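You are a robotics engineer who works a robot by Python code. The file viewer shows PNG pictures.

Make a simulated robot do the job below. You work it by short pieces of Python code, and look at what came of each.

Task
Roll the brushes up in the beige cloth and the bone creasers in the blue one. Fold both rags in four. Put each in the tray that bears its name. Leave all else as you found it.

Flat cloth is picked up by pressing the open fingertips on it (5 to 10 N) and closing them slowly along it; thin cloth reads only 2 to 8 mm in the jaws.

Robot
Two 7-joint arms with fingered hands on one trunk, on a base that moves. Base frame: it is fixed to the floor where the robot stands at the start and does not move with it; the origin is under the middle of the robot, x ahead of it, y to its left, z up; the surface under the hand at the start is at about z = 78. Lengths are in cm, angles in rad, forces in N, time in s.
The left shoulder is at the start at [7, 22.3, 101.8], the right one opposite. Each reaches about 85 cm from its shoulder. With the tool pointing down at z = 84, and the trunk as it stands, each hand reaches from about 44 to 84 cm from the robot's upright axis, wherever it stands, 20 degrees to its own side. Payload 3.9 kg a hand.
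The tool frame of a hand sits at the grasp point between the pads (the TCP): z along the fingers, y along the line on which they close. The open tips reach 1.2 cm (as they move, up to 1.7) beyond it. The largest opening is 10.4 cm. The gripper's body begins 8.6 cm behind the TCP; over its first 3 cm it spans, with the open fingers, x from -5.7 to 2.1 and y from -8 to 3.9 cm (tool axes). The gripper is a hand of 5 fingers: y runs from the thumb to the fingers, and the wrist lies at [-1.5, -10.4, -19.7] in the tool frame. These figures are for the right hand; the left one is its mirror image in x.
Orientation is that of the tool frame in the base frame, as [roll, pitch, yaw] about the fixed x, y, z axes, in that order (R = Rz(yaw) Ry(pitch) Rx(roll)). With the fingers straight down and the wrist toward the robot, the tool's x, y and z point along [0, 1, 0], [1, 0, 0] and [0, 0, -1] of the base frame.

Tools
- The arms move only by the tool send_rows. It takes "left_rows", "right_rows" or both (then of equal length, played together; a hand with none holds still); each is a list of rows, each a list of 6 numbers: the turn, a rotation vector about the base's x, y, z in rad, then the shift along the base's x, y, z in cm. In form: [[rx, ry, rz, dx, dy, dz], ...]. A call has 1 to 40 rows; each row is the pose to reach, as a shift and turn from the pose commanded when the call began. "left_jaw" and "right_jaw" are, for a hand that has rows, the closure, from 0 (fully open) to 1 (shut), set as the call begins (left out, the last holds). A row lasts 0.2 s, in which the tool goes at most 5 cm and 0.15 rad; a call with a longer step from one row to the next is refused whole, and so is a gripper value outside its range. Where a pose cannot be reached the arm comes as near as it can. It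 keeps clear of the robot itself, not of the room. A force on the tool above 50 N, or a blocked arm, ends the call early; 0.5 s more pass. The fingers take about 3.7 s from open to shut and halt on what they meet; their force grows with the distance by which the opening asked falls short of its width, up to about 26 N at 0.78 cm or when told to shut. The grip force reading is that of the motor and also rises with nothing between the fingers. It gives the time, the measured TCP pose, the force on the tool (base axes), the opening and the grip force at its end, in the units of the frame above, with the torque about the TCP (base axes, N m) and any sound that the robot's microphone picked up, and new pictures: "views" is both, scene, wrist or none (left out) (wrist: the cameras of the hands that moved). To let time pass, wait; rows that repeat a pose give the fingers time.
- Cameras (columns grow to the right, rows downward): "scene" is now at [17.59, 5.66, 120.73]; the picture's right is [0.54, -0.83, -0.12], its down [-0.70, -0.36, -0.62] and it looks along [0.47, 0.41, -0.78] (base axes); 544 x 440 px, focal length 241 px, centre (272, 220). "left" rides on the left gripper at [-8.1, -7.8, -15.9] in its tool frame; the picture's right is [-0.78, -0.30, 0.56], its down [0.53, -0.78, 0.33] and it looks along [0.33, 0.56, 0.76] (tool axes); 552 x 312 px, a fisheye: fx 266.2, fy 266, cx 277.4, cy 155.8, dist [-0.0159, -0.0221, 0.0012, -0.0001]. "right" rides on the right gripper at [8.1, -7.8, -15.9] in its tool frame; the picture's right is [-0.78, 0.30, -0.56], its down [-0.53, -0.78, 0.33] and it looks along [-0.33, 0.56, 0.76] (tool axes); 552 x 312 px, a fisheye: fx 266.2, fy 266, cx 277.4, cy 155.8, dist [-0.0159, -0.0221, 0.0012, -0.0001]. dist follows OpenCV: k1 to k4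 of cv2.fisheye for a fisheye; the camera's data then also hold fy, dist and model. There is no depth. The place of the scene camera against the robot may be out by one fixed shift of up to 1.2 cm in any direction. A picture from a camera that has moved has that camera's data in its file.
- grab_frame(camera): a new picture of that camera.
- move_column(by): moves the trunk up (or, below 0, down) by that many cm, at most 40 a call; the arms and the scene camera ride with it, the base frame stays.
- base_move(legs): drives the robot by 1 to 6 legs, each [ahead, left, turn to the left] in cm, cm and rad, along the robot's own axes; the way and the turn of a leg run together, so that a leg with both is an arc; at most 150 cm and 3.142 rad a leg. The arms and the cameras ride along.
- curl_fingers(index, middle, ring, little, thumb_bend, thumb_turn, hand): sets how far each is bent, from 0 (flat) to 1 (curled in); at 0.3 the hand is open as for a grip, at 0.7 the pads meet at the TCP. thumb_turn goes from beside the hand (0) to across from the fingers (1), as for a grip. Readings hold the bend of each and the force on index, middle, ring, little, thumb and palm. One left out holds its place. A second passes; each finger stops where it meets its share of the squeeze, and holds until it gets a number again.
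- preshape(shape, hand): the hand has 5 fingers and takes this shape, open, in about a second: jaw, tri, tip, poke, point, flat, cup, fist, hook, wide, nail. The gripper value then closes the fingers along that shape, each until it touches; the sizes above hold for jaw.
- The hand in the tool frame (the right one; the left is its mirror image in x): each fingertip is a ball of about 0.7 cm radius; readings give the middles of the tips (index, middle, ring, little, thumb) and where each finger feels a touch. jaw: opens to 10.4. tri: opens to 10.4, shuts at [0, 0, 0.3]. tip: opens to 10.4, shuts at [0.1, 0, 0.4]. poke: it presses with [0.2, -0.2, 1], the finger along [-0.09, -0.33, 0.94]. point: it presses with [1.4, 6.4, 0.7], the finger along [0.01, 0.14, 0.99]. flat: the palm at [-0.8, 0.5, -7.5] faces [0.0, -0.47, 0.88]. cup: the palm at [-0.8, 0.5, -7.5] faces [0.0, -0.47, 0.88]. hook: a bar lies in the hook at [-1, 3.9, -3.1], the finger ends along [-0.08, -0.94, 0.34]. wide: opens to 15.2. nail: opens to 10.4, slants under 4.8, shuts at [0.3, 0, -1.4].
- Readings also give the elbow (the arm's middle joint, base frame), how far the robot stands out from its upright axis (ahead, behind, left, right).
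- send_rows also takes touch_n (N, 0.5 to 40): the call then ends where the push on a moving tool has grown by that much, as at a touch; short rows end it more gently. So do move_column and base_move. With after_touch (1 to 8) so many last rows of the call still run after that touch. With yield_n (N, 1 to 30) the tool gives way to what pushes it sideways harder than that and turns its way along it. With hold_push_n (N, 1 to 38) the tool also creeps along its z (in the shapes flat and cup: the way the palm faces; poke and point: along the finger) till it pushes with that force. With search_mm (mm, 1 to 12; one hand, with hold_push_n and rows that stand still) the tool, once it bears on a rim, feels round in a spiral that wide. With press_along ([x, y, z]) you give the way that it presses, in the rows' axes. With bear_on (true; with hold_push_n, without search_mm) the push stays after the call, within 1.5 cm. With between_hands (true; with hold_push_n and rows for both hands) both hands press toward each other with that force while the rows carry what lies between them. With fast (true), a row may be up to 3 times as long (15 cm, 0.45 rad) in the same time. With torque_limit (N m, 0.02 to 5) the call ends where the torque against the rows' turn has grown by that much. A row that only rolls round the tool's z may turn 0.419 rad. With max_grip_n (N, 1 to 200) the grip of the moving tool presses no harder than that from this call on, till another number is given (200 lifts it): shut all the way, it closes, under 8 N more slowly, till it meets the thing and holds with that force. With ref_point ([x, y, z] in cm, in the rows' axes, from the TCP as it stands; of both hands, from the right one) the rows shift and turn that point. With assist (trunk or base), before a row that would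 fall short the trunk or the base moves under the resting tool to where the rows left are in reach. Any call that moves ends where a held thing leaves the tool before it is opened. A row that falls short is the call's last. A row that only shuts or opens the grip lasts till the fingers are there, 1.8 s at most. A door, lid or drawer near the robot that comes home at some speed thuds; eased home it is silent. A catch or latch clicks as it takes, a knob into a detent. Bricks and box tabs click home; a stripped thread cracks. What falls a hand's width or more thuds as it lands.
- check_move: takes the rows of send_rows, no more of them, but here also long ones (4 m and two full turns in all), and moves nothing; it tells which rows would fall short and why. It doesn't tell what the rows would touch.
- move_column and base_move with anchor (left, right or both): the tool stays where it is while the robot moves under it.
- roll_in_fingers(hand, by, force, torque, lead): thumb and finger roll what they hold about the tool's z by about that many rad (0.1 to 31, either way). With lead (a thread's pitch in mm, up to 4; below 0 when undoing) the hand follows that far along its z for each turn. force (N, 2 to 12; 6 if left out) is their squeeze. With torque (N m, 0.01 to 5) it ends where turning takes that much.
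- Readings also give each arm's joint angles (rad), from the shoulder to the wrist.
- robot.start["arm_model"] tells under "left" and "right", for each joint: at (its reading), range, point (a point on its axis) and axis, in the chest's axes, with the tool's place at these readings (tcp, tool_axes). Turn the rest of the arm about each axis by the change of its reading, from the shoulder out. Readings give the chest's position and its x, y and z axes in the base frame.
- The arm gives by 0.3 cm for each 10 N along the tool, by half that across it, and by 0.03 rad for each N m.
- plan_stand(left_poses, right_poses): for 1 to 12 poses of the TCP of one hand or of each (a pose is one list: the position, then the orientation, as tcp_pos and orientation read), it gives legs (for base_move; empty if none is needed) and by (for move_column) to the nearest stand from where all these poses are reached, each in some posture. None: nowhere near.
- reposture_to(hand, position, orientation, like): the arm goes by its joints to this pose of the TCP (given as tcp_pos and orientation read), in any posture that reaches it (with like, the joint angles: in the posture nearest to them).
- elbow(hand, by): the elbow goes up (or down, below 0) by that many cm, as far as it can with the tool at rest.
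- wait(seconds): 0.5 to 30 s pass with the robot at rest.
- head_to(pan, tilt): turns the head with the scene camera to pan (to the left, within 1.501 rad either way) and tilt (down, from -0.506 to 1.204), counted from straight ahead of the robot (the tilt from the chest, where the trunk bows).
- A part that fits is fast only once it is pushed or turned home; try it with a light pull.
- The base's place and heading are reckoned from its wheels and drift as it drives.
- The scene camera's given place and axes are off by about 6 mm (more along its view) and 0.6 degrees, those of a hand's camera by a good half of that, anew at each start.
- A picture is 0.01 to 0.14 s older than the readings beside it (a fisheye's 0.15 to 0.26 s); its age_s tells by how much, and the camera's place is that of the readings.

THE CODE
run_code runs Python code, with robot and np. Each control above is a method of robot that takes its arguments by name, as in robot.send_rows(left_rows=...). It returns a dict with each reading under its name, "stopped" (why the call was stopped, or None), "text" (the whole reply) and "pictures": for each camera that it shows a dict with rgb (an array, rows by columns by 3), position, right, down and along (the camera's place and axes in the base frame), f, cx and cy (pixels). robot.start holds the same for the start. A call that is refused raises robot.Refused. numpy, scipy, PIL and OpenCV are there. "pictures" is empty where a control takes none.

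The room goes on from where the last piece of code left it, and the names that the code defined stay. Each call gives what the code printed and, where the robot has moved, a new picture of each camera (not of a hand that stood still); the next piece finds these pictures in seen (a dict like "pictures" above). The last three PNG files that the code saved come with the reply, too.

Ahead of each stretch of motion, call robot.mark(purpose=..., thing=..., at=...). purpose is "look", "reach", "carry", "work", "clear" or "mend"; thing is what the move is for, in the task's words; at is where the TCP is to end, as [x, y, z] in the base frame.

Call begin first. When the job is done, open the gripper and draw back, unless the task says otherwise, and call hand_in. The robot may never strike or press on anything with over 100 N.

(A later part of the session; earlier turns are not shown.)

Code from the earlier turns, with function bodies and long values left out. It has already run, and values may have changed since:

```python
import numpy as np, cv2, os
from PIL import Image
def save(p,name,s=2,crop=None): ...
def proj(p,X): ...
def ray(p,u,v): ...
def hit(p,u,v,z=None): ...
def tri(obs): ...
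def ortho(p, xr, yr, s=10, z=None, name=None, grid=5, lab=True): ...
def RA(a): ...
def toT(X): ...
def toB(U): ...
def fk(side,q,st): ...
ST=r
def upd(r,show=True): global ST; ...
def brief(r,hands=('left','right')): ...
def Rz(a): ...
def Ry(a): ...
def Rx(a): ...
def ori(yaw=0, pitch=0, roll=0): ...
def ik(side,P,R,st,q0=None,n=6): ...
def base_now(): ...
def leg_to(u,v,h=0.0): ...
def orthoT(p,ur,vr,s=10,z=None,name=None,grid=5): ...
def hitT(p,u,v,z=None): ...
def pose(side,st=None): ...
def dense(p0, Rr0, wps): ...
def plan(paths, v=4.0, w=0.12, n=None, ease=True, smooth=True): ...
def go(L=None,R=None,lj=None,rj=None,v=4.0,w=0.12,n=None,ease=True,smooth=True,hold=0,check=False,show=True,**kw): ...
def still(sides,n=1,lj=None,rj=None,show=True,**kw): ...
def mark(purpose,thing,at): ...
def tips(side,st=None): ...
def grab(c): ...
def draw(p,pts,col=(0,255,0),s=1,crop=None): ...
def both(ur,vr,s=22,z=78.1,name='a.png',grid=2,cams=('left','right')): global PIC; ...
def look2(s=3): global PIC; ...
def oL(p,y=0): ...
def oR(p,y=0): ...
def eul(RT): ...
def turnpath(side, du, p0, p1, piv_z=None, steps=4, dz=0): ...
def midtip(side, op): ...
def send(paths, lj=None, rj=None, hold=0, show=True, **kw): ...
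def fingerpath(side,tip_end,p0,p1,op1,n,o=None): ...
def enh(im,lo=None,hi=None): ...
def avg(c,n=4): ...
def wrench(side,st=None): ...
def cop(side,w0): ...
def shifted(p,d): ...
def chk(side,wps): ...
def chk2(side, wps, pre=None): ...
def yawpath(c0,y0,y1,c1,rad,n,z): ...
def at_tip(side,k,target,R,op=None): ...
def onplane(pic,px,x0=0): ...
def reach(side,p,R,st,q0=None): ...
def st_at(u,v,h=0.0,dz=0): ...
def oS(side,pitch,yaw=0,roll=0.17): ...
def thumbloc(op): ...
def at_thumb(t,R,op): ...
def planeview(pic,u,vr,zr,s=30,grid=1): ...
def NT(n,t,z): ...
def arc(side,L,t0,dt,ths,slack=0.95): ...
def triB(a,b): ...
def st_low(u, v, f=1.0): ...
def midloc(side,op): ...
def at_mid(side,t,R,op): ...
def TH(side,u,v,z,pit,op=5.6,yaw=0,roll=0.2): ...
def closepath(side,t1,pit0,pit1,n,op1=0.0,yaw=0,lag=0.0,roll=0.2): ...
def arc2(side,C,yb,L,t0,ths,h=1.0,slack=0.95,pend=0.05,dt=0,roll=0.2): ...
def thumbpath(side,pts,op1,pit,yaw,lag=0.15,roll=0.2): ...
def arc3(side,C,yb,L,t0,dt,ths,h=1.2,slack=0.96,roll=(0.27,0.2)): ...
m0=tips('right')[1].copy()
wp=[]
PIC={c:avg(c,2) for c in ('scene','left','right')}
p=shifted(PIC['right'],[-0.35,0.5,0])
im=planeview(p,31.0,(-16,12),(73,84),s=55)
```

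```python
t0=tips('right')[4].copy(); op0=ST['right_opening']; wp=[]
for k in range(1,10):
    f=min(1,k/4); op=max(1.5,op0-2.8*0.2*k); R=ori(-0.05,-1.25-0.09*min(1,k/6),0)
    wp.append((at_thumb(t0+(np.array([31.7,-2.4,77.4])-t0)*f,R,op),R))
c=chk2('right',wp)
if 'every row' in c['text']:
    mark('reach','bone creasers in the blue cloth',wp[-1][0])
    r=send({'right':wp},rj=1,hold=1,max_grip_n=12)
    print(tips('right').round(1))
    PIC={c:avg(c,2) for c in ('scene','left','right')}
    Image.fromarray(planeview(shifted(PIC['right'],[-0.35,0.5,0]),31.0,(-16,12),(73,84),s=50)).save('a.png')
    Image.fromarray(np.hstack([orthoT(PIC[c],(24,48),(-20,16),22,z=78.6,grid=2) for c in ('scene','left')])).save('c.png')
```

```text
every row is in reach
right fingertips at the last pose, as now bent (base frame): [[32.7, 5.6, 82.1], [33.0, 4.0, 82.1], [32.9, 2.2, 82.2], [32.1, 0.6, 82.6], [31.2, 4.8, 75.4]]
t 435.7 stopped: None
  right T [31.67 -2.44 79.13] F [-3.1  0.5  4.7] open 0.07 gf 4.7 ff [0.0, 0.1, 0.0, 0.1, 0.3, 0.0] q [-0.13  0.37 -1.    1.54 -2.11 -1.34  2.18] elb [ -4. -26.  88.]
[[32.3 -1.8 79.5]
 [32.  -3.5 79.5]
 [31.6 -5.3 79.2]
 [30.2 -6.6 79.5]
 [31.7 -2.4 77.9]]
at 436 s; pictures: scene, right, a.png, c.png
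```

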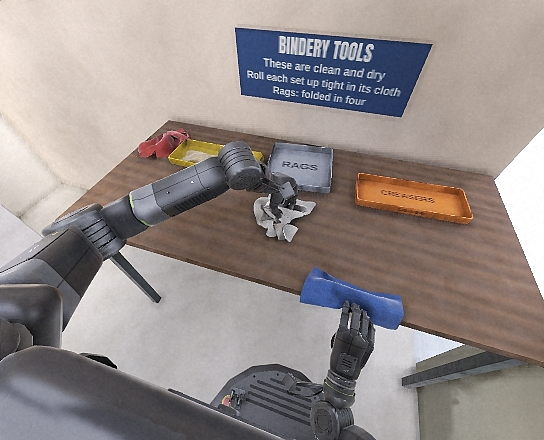

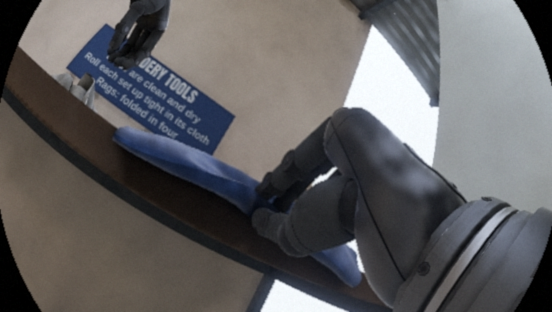

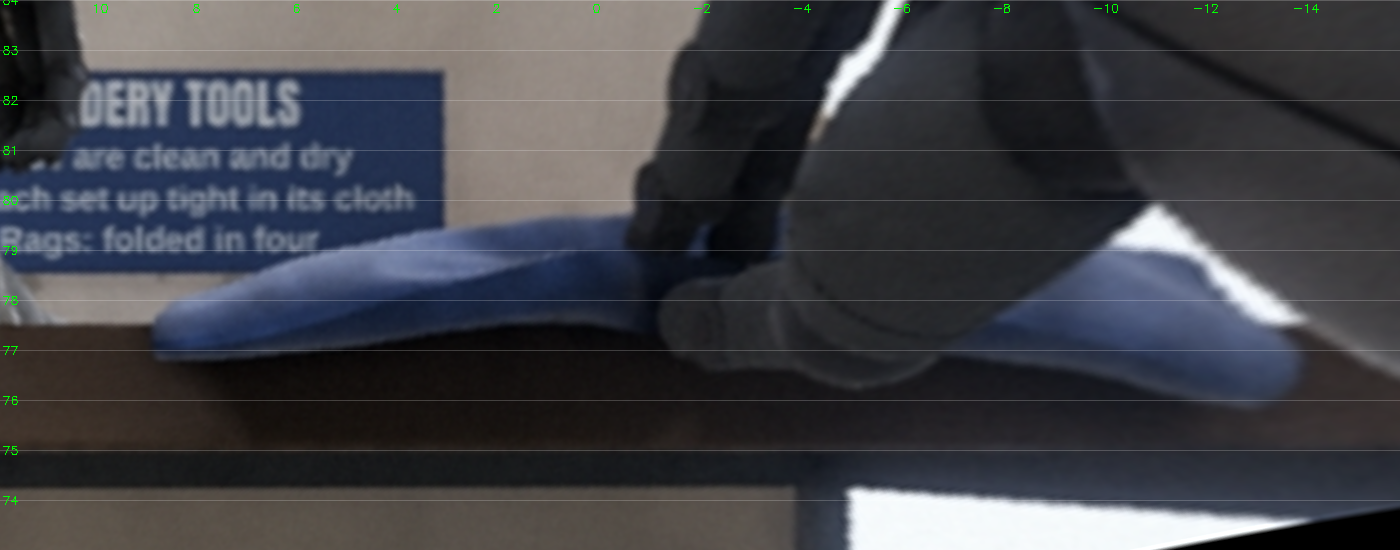

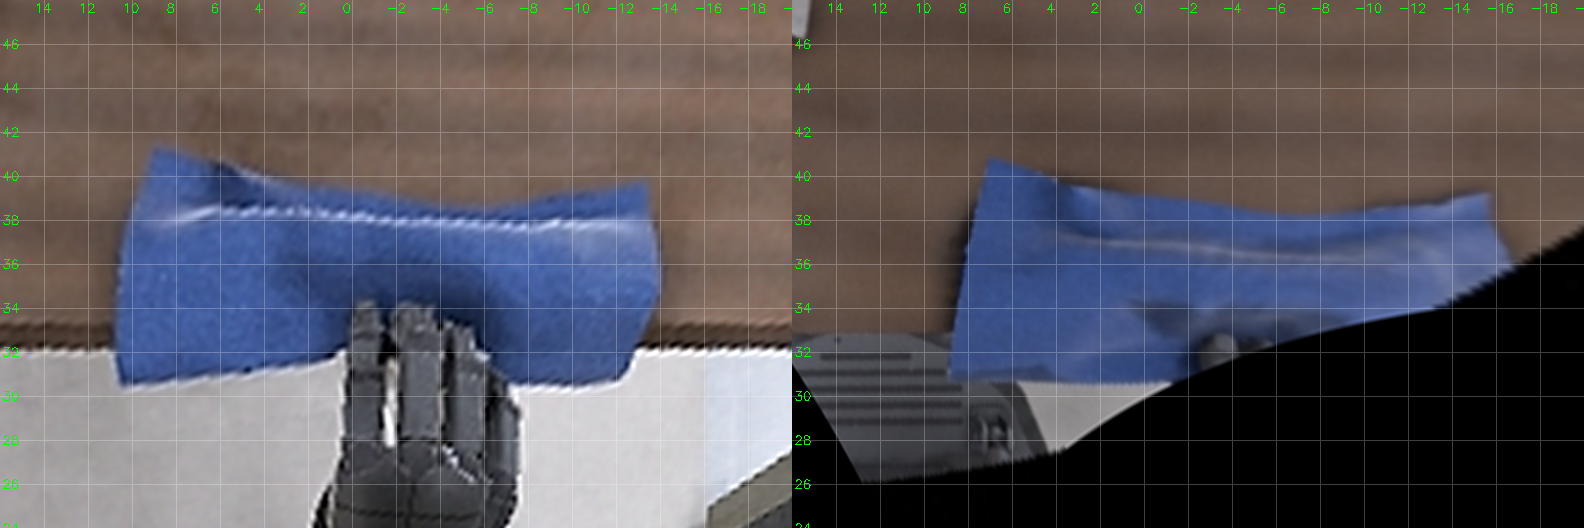

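```python
PIC={c:avg(c,6) for c in ('scene','left','right')}
save(PIC['scene'],'a.png',10,crop=(285,255,420,345))
save(np.ascontiguousarray(np.rot90(PIC['left']['rgb'][30:270,420:552],-1)),'b.png',6)
g=(255*(PIC['right']['rgb']/255.)**0.6).astype(np.uint8)
save(g,'c.png',5,crop=(90,100,390,300))
print(toT(PIC['left']['position']),toT(PIC['scene']['position']),toT(PIC['right']['position']))
```

```text
[ 38.93703631  15.88004103 105.59      ] [  7.00414572   9.79022179 137.97      ] [14.8075079   6.65529937 75.05      ]
at 436 s; pictures: a.png, b.png, c.png
```

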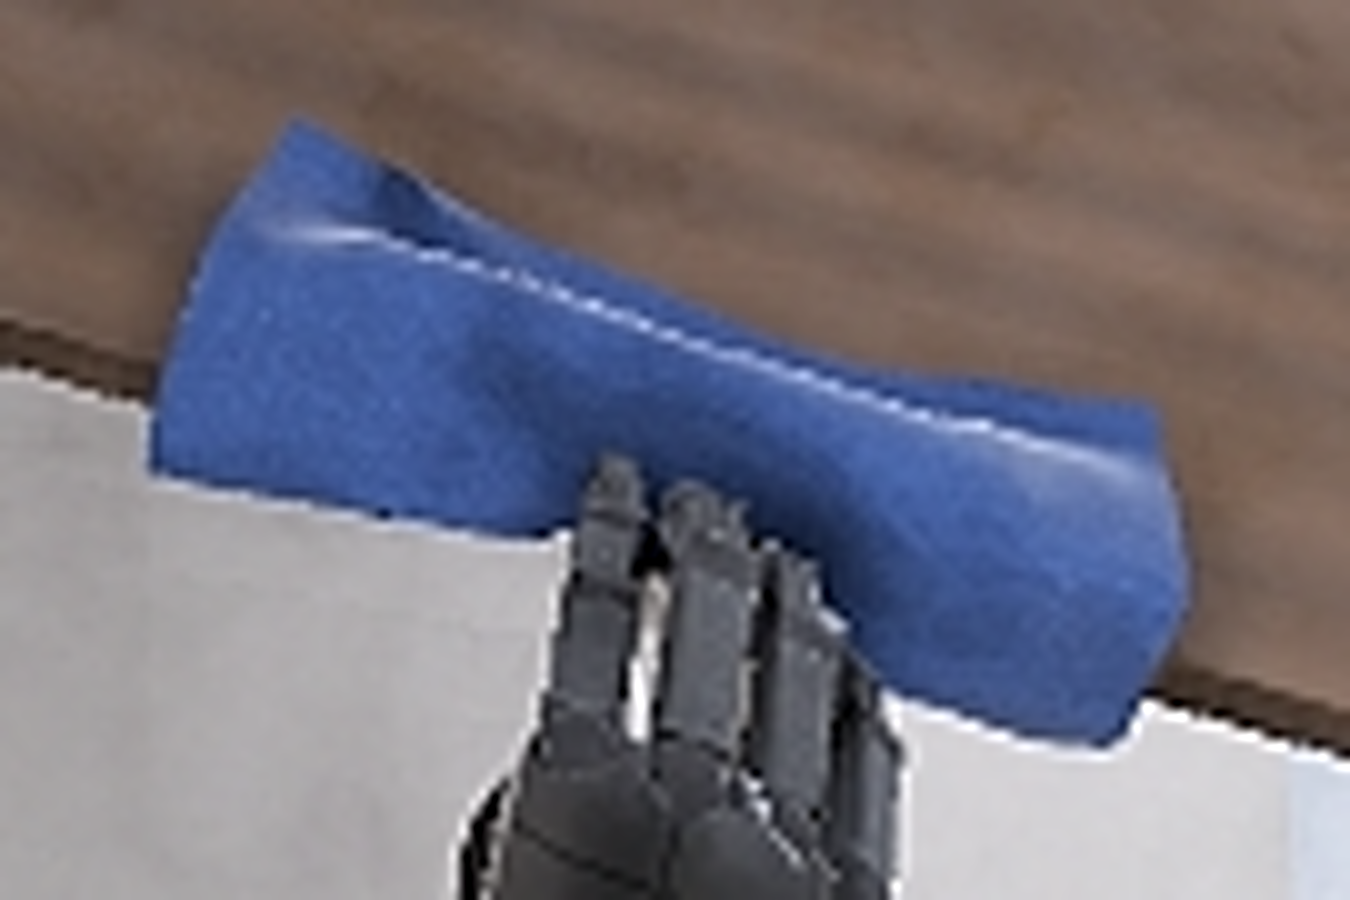

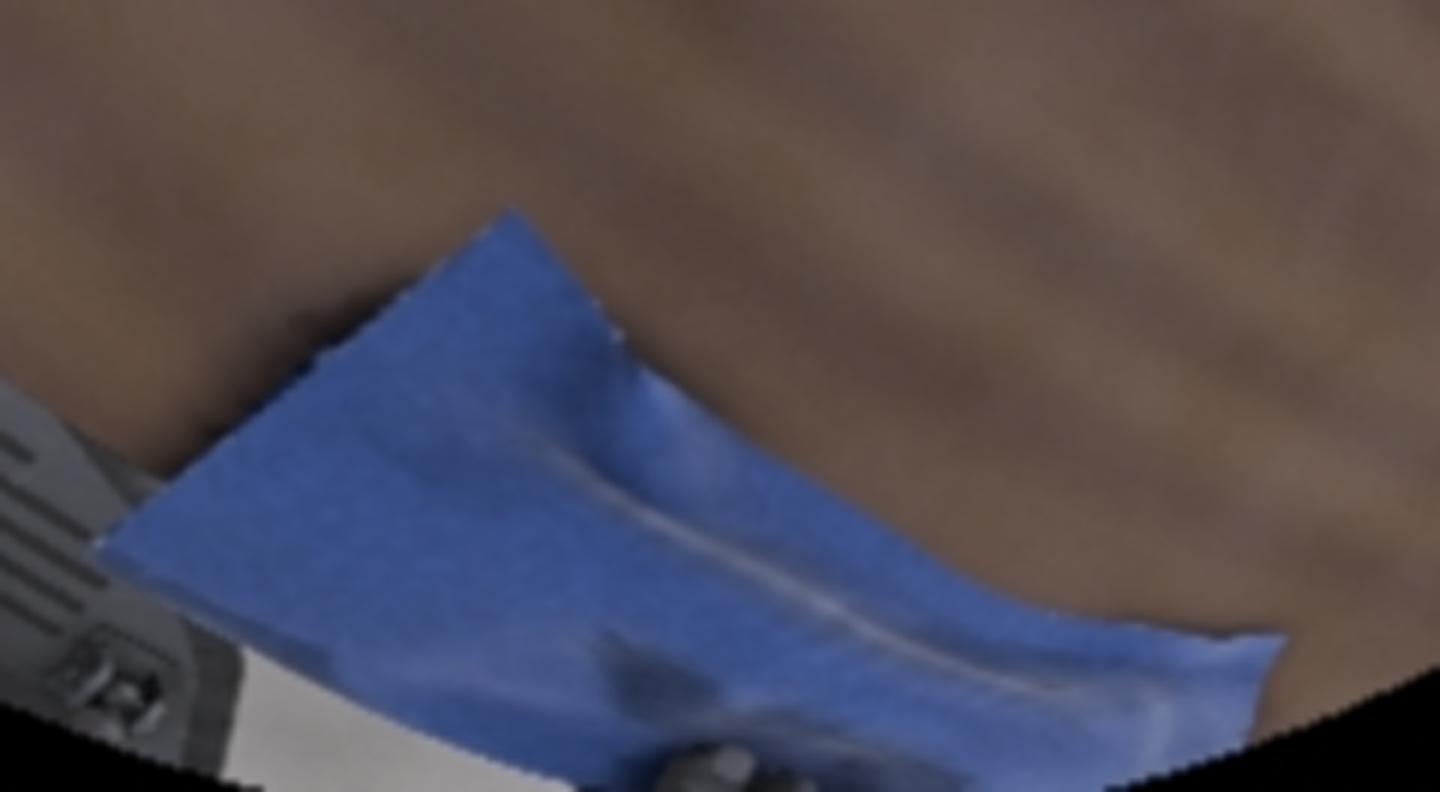

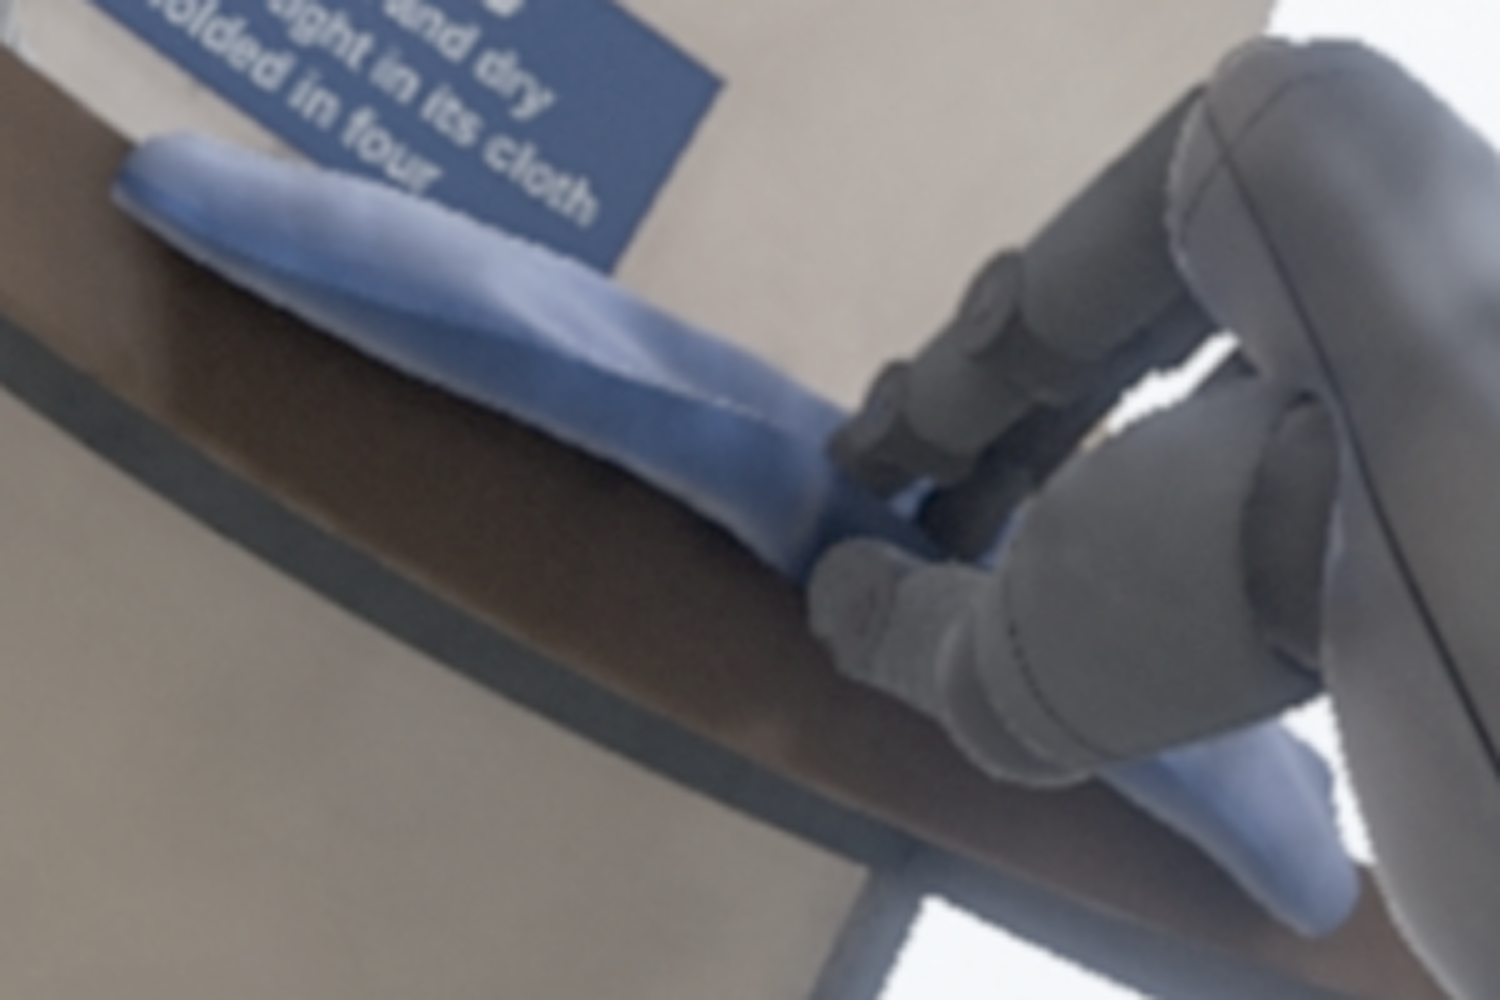

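```python
pts=[(31.5,77.6),(31.3,77.3),(31.1,77.1),(30.9,77.0),(30.7,76.9),(30.4,76.9),(30.1,76.9),(29.8,77.0),(29.6,77.2),(29.5,77.6),(29.5,78.2),(29.5,78.9),(29.5,79.5),(29.5,79.8)]
pits=[-1.34,-1.33,-1.3,-1.24,-1.15,-1.05,-0.94,-0.82,-0.7,-0.57,-0.44,-0.31,-0.2,-0.15]
wp=[]
for k,((u,z),pit) in enumerate(zip(pts,pits),1):
    op=min(7.0,2.8*max(0,0.2*k-0.1)); R=ori(-0.05,pit,0); p=at_thumb((u,-2.2,z),R,op); wp.append((p,R)); print((p+R@midloc('right',op)).round(1),end=' ')
c=chk2('right',wp)
if 'every row' in c['text']:
    mark('mend','blue cloth',wp[-1][0])
    r=send({'right':wp},rj=0.33)
    print(tips('right').round(1))
    PIC={c:avg(c,3) for c in ('scene','left','right')}
    save(PIC['right'],'a.png',3)
    Image.fromarray(np.hstack([orthoT(PIC[c],(26,46),(-18,14),19,z=78.6,grid=2) for c in ('scene','left','right')])).save('c.png')
```

```text
[32.  -3.3 79.3] [31.9 -3.3 79.5] [31.9 -3.3 79.8] [32.1 -3.4 80.2] [32.4 -3.4 80.5] [32.7 -3.4 80.8] [33.2 -3.5 81. ] [33.7 -3.5 81.1] [34.4 -3.5 81.1] [35.2 -3.6 81.1] [36.1 -3.6 81.2] [37.  -3.7 81.2] [37.7 -3.7 81.1] [37.8 -3.7 80.9] every row is in reach
right fingertips at the last pose, as now bent (base frame): [[34.2, 6.0, 80.0], [34.3, 4.3, 80.2], [34.2, 2.6, 80.4], [34.3, 1.1, 81.7], [32.5, 5.1, 80.0]]
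t 439.1 stopped: None
  right T [33.85 -2.37 80.49] F [ 1.  -0.1  0. ] open 6.96 gf 0.0 ff [0.1, 0.1, 0.0, 0.0, 0.0, 0.0] q [-0.02  0.24 -0.65  2.24 -0.36 -1.45  0.7 ] elb [  0. -22.  86.]
[[38.1 -2.  80.7]
 [38.  -3.6 80.8]
 [37.8 -5.4 81.1]
 [37.5 -6.8 82.3]
 [29.7 -2.2 79.6]]
at 439 s; pictures: scene, right, a.png, c.png
```

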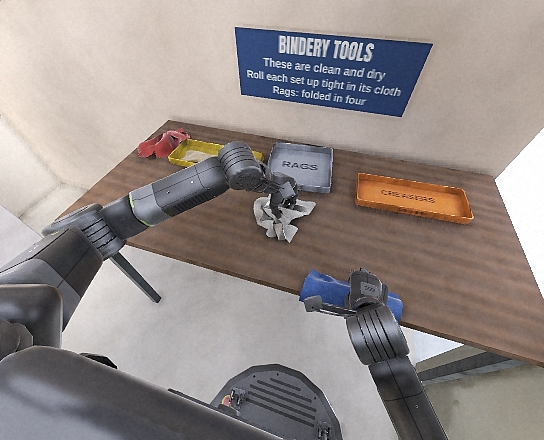

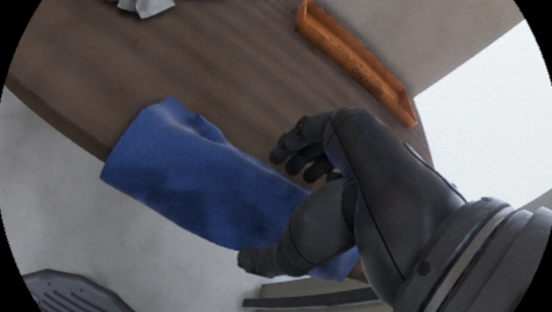

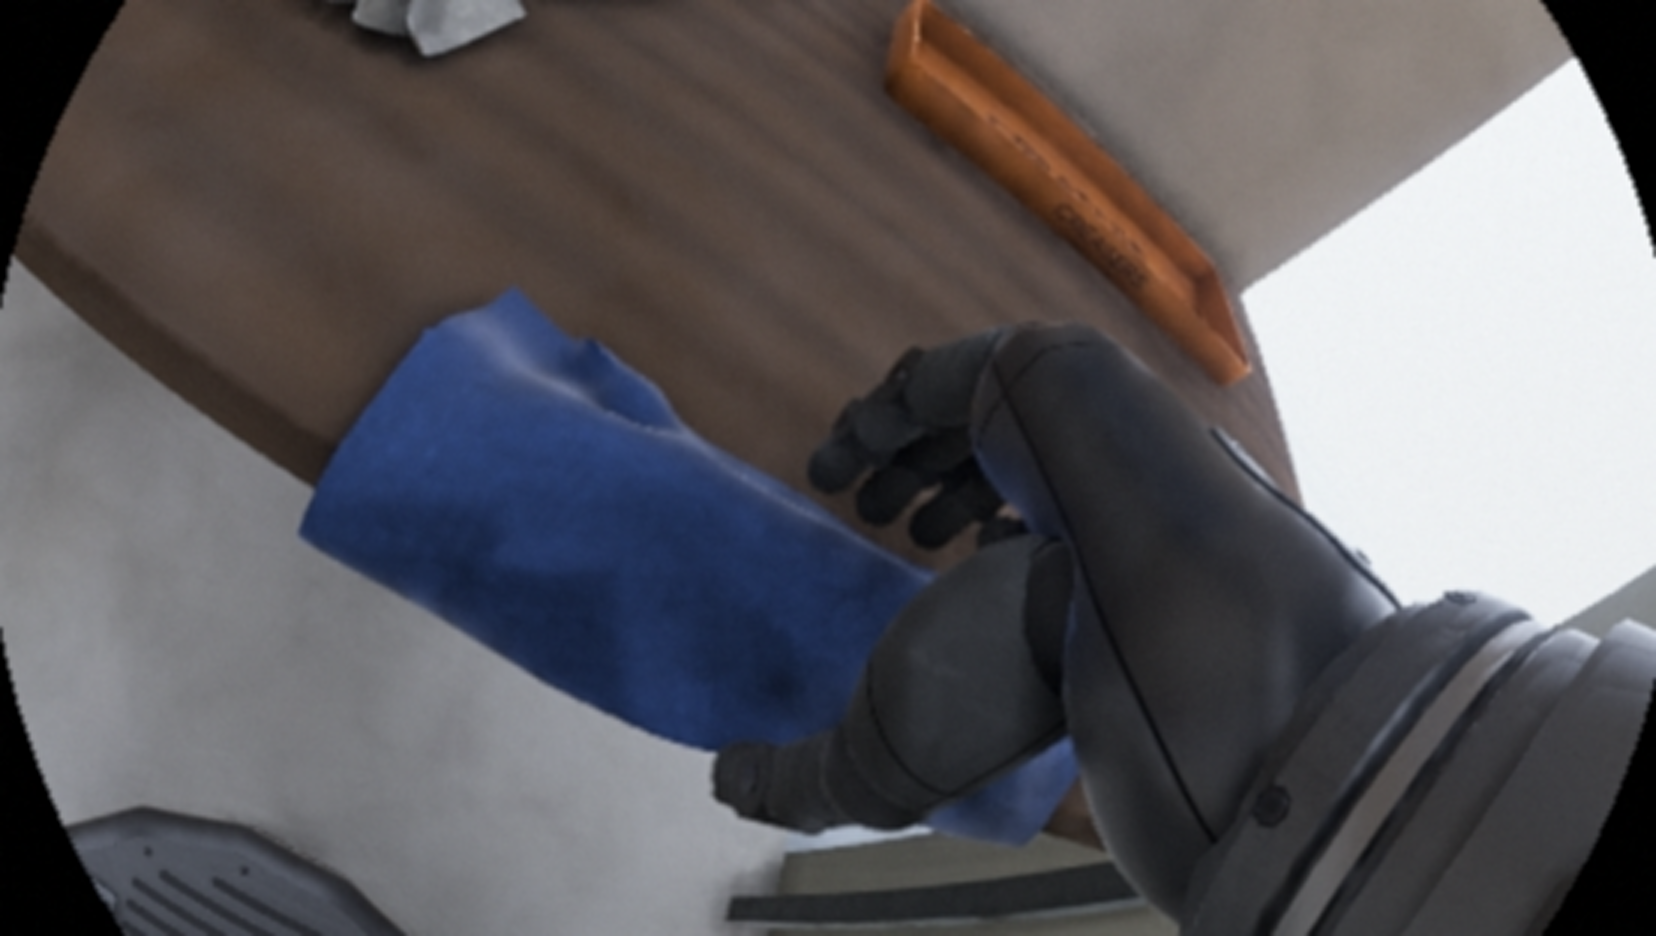

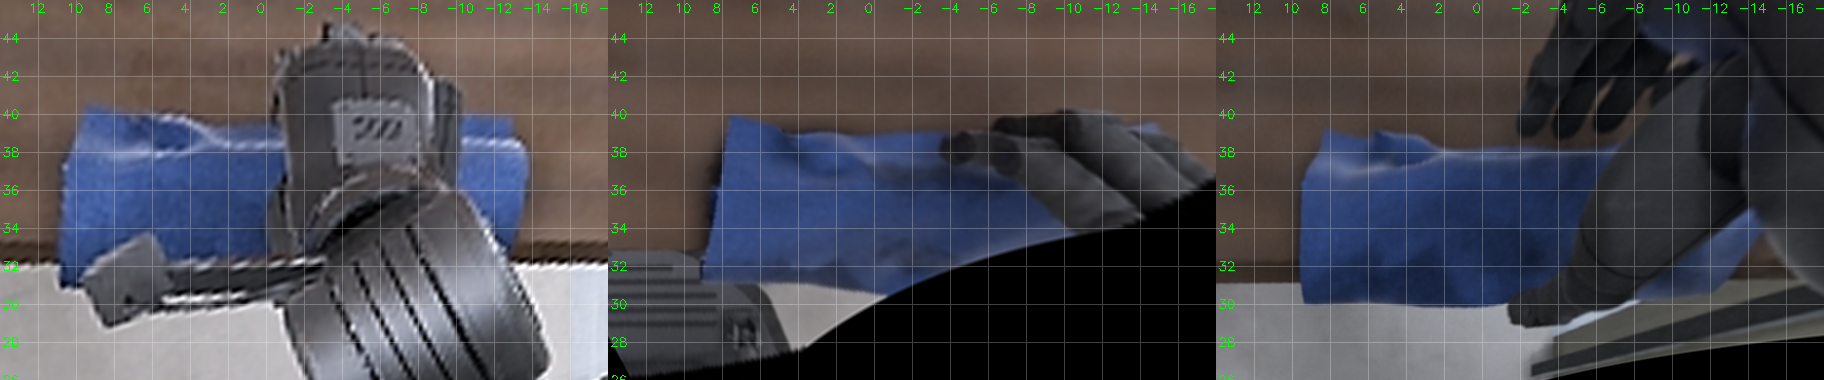

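```python
R=ori(-0.03,-0.1,0.06); op=ST['right_opening']
p1=at_mid('right',(37.8,-3.3,79.0),R,op)
mark('work','blue cloth',p1)
r=send({'right':[(at_mid('right',(37.8,-3.4,80.0),R,op),R),(p1,R),(p1,R),(p1,R)]},hold_push_n=3,press_along=[0,0,-1])
print(tips('right').round(1))
PIC={c:avg(c,3) for c in ('scene','left','right')}
save(np.ascontiguousarray(np.rot90(PIC['left']['rgb'][30:270,420:552],-1)),'b.png',5)
Image.fromarray(np.hstack([orthoT(PIC[c],(26,46),(-18,14),19,z=78.6,grid=2) for c in ('scene','left','right')])).save('c.png')
```

```text
t 440.3 stopped: None
  right T [33.71 -2.17 78.83] F [-0.5 -0.3  4.8] open 6.96 gf 0.1 ff [0.0, 0.0, 0.0, 0.0, 0.0, 0.1] q [-0.04  0.27 -0.6   2.21 -0.26 -1.37  0.7 ] elb [ -1. -23.  87.]
[[37.9 -1.7 78.9]
 [37.9 -3.4 79. ]
 [37.8 -5.1 79.1]
 [37.6 -6.6 80.3]
 [29.5 -2.  78. ]]
at 440 s; pictures: scene, right, b.png, c.png
```

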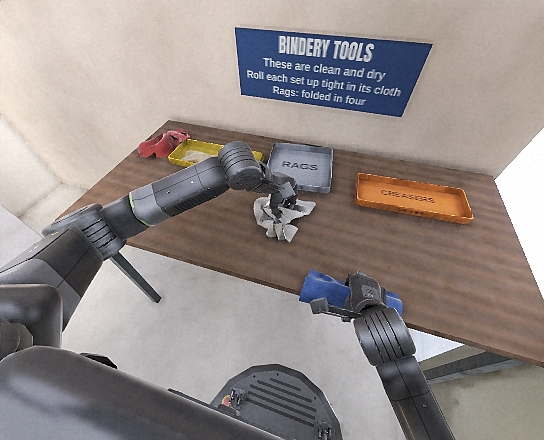

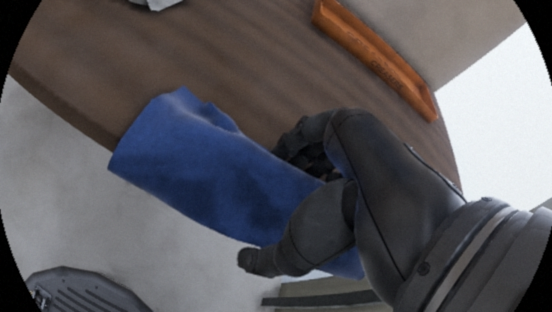

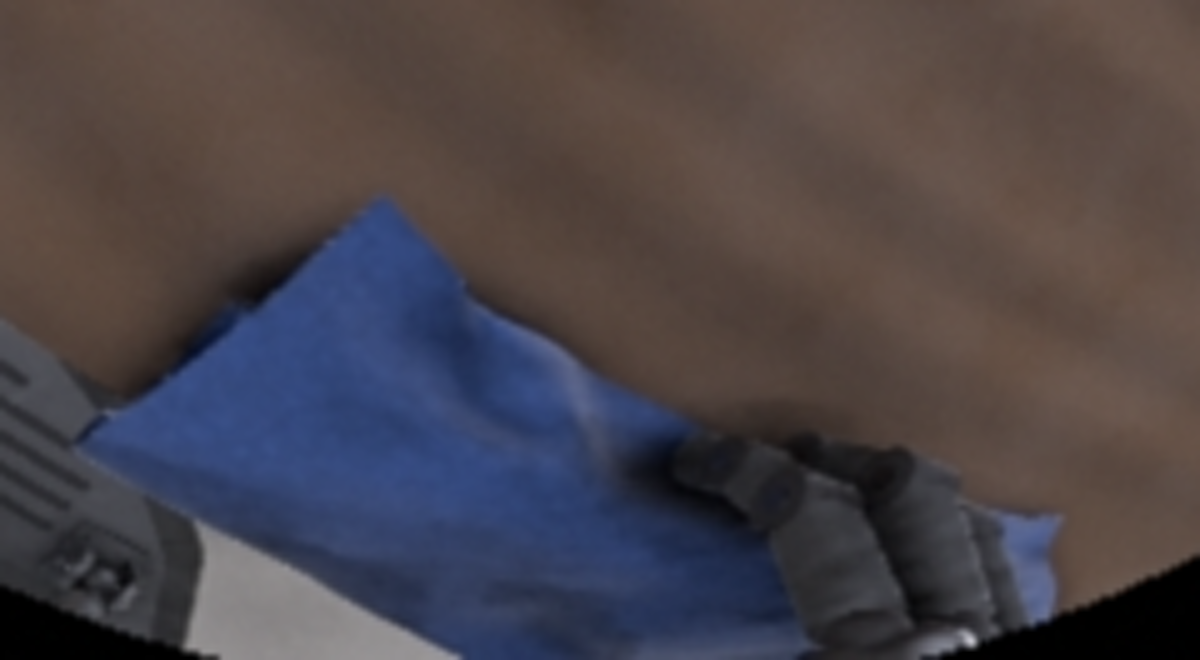

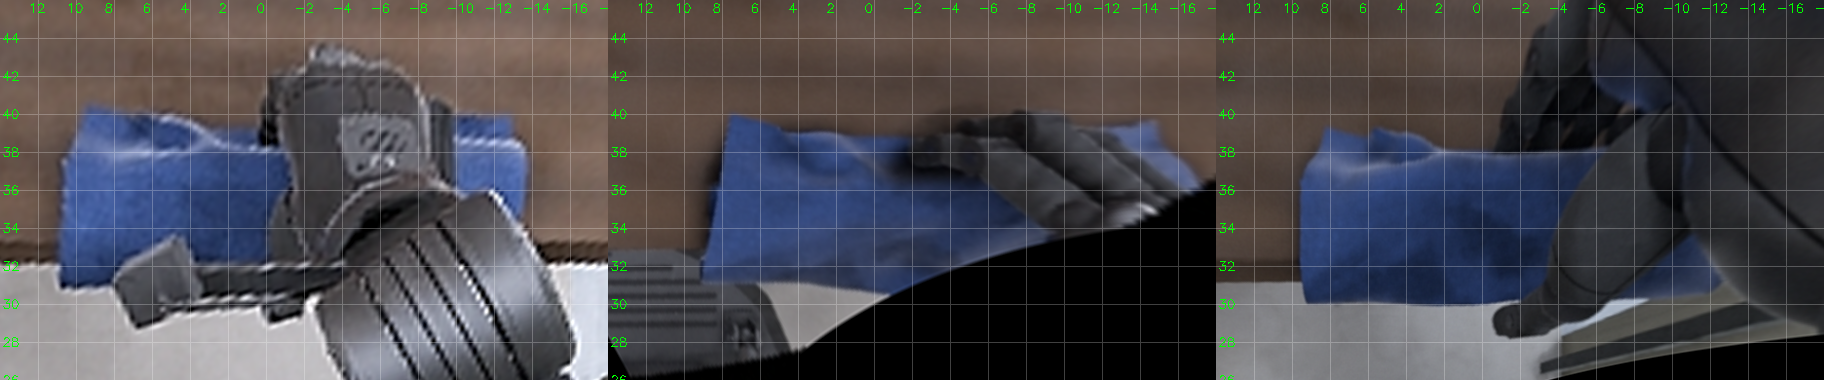

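```python
m0=tips('right')[1].copy(); wp=[]
for k in range(1,8):
    f=k/7; op=min(9.0,6.96+2.8*max(0,0.2*k-0.05)); R=ori(-0.03,-0.1+0.09*min(1,k/5),0.06)
    wp.append((at_mid('right',m0+np.array([2.9*f,0,0]),R,op),R))
mark('work','blue cloth',wp[-1][0])
r=send({'right':wp},rj=0.135,hold_push_n=3,press_along=[0,0,-1])
print(tips('right').round(1))
PIC={c:avg(c,3) for c in ('scene','left','right')}
save(np.ascontiguousarray(np.rot90(PIC['left']['rgb'][30:270,400:552],-1)),'b.png',5)
save(PIC['right'],'a.png',3)
Image.fromarray(np.hstack([orthoT(PIC[c],(26,46),(-18,14),19,z=78.6,grid=2) for c in ('scene','left','right')])).save('c.png')
```

```text
t 442.2 stopped: None
  right T [35.61 -2.12 79.28] F [-0.7 -0.3  3.9] open 8.98 gf 0.1 ff [0.1, 0.1, 0.0, 0.0, 0.1, 0.0] q [ 0.07  0.22 -0.56  2.15 -0.13 -1.5   0.64] elb [  3. -21.  87.]
[[40.8 -1.6 78.9]
 [40.7 -3.3 78.9]
 [40.7 -5.  79.2]
 [40.6 -6.6 80.7]
 [30.2 -1.9 78.9]]
at 442 s; pictures: scene, right, b.png, a.png, c.png
```

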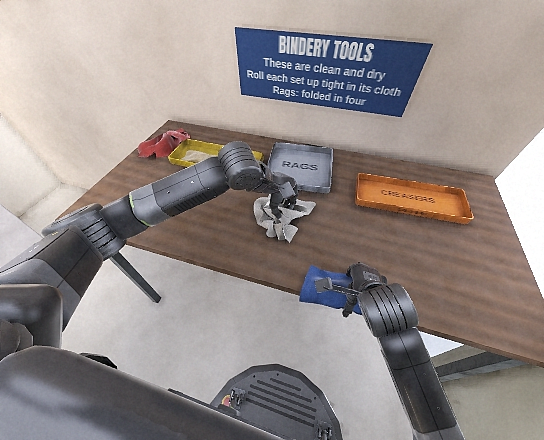

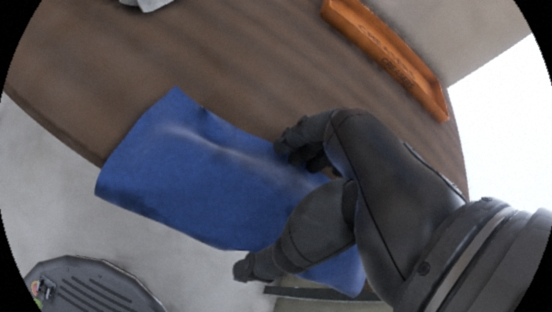

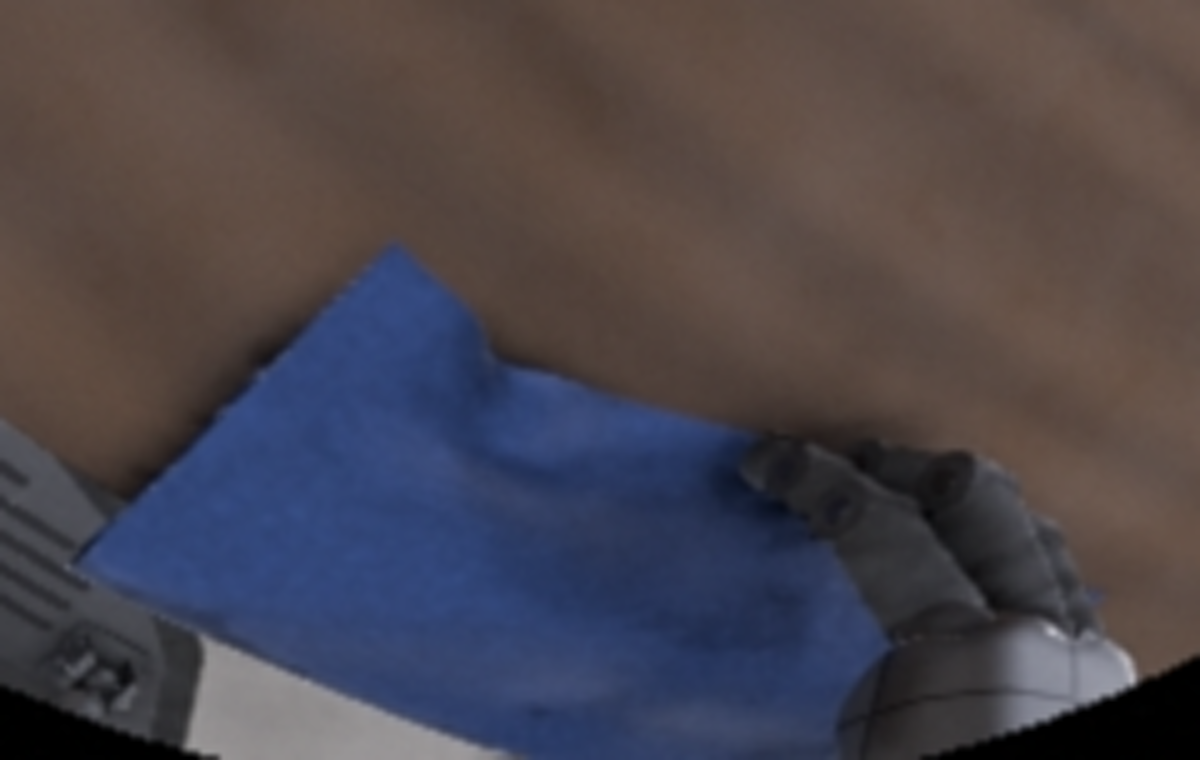

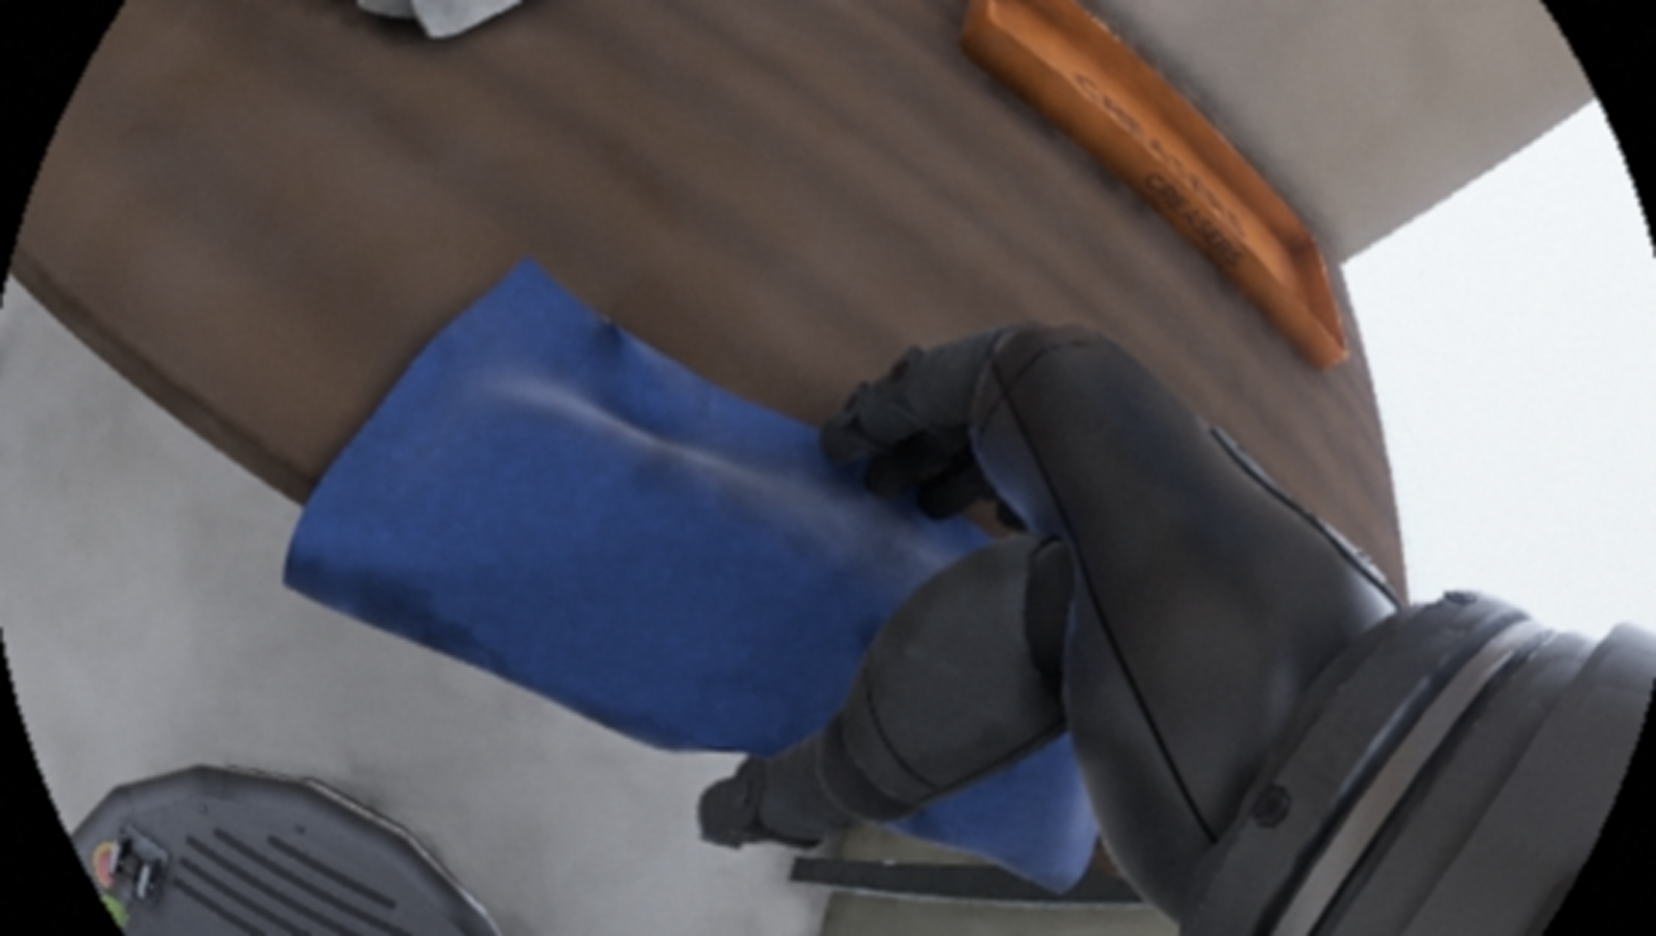

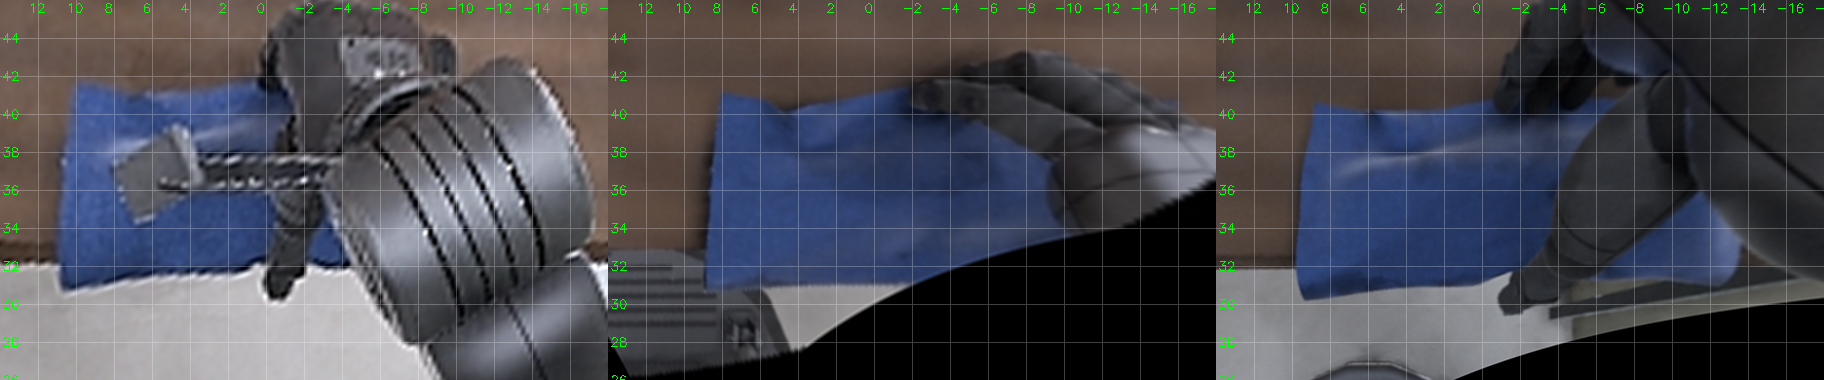

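```python
import linecache
fn=[go.__code__.co_filename,chk2.__code__.co_filename,arc3.__code__.co_filename]
print(fn)
ks=[k for k in linecache.cache if k[:4]==fn[0][:4]]
print(len(ks),ks[:3],ks[-3:])
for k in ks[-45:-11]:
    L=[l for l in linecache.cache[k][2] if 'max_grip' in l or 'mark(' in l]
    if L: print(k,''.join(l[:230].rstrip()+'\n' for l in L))
```

```text
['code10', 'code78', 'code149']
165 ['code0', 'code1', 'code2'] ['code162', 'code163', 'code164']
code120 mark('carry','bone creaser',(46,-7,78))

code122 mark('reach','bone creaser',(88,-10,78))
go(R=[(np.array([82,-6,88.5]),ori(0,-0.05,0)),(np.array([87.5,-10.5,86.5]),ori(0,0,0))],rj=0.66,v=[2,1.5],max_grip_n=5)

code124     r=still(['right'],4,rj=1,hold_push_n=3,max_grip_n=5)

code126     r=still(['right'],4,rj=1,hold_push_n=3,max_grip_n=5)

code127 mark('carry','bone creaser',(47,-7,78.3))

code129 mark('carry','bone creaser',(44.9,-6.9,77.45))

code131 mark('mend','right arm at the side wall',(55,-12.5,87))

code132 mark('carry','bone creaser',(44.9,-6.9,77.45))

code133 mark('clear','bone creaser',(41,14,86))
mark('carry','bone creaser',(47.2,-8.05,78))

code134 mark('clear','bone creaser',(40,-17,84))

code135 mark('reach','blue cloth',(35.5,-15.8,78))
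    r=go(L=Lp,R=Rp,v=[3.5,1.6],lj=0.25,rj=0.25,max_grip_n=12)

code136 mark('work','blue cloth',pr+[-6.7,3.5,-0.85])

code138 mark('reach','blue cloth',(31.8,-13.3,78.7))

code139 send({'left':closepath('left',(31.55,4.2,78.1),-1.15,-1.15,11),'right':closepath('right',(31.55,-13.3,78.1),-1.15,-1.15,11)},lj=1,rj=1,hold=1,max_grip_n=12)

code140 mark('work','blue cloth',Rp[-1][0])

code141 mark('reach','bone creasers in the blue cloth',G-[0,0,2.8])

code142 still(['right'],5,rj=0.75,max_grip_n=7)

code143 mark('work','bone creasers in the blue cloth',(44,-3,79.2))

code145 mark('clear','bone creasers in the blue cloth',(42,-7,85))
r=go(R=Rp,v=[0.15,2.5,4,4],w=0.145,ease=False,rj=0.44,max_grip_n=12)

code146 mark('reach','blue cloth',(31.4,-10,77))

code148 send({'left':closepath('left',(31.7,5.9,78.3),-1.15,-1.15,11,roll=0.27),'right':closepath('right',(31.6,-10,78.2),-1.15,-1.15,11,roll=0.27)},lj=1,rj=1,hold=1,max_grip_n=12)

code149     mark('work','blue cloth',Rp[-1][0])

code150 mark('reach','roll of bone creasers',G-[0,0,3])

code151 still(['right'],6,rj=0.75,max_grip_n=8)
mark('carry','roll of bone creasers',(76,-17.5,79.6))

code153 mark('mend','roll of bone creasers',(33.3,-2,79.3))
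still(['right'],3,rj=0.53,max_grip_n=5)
at 442 s; pictures: none, as the robot has not moved
```

```python
op0=ST['right_opening']; wp=[]
path=[((40.8,79.9),-0.05),((40.3,81.0),-0.12),((39.3,81.4),-0.18),((38.6,81.0),-0.2),((38.4,80.1),-0.17),((38.4,79.4),-0.14),((38.4,79.0),-0.12)]
for k,((u,z),pit) in enumerate(path,1):
    op=max(6.4,op0-2.8*max(0,0.2*k-0.1)); R=ori(-0.02,pit,0.05); p=at_mid('right',(u,-3.7,z),R,op); wp.append((p,R)); print((p+R@thumbloc(op)).round(1),end=' ')
mark('reach','roll of bone creasers',wp[-1][0])
r=send({'right':wp},rj=0.385,max_grip_n=12)
print(tips('right').round(2))
PIC={c:avg(c,3) for c in ('scene','left','right')}
save(PIC['right'],'a.png',3)
Image.fromarray(np.hstack([orthoT(PIC[c],(26,46),(-18,14),19,z=78.6,grid=2) for c in ('scene','left','right')])).save('c.png')
```

```text
[30.7 -2.4 79.6] [30.8 -2.4 80. ] [30.4 -2.4 80. ] [30.3 -2.4 79.5] [30.6 -2.5 78.9] [30.6 -2.5 78.5] [30.6 -2.5 78.2] t 444.5 stopped: None
  right T [34.53 -2.52 78.81] F [ 0.3 -1.   2.3] open 6.53 gf 0.1 ff [0.0, 0.1, 0.0, 0.0, 0.0, 0.0] q [-0.03  0.27 -0.59  2.19 -0.25 -1.36  0.69] elb [ -0. -23.  87.]
[[38.46 -1.97 78.9 ]
 [38.42 -3.65 78.82]
 [38.32 -5.36 79.11]
 [38.52 -6.89 80.35]
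 [30.59 -2.37 78.01]]
at 445 s; pictures: scene, right, a.png, c.png
```

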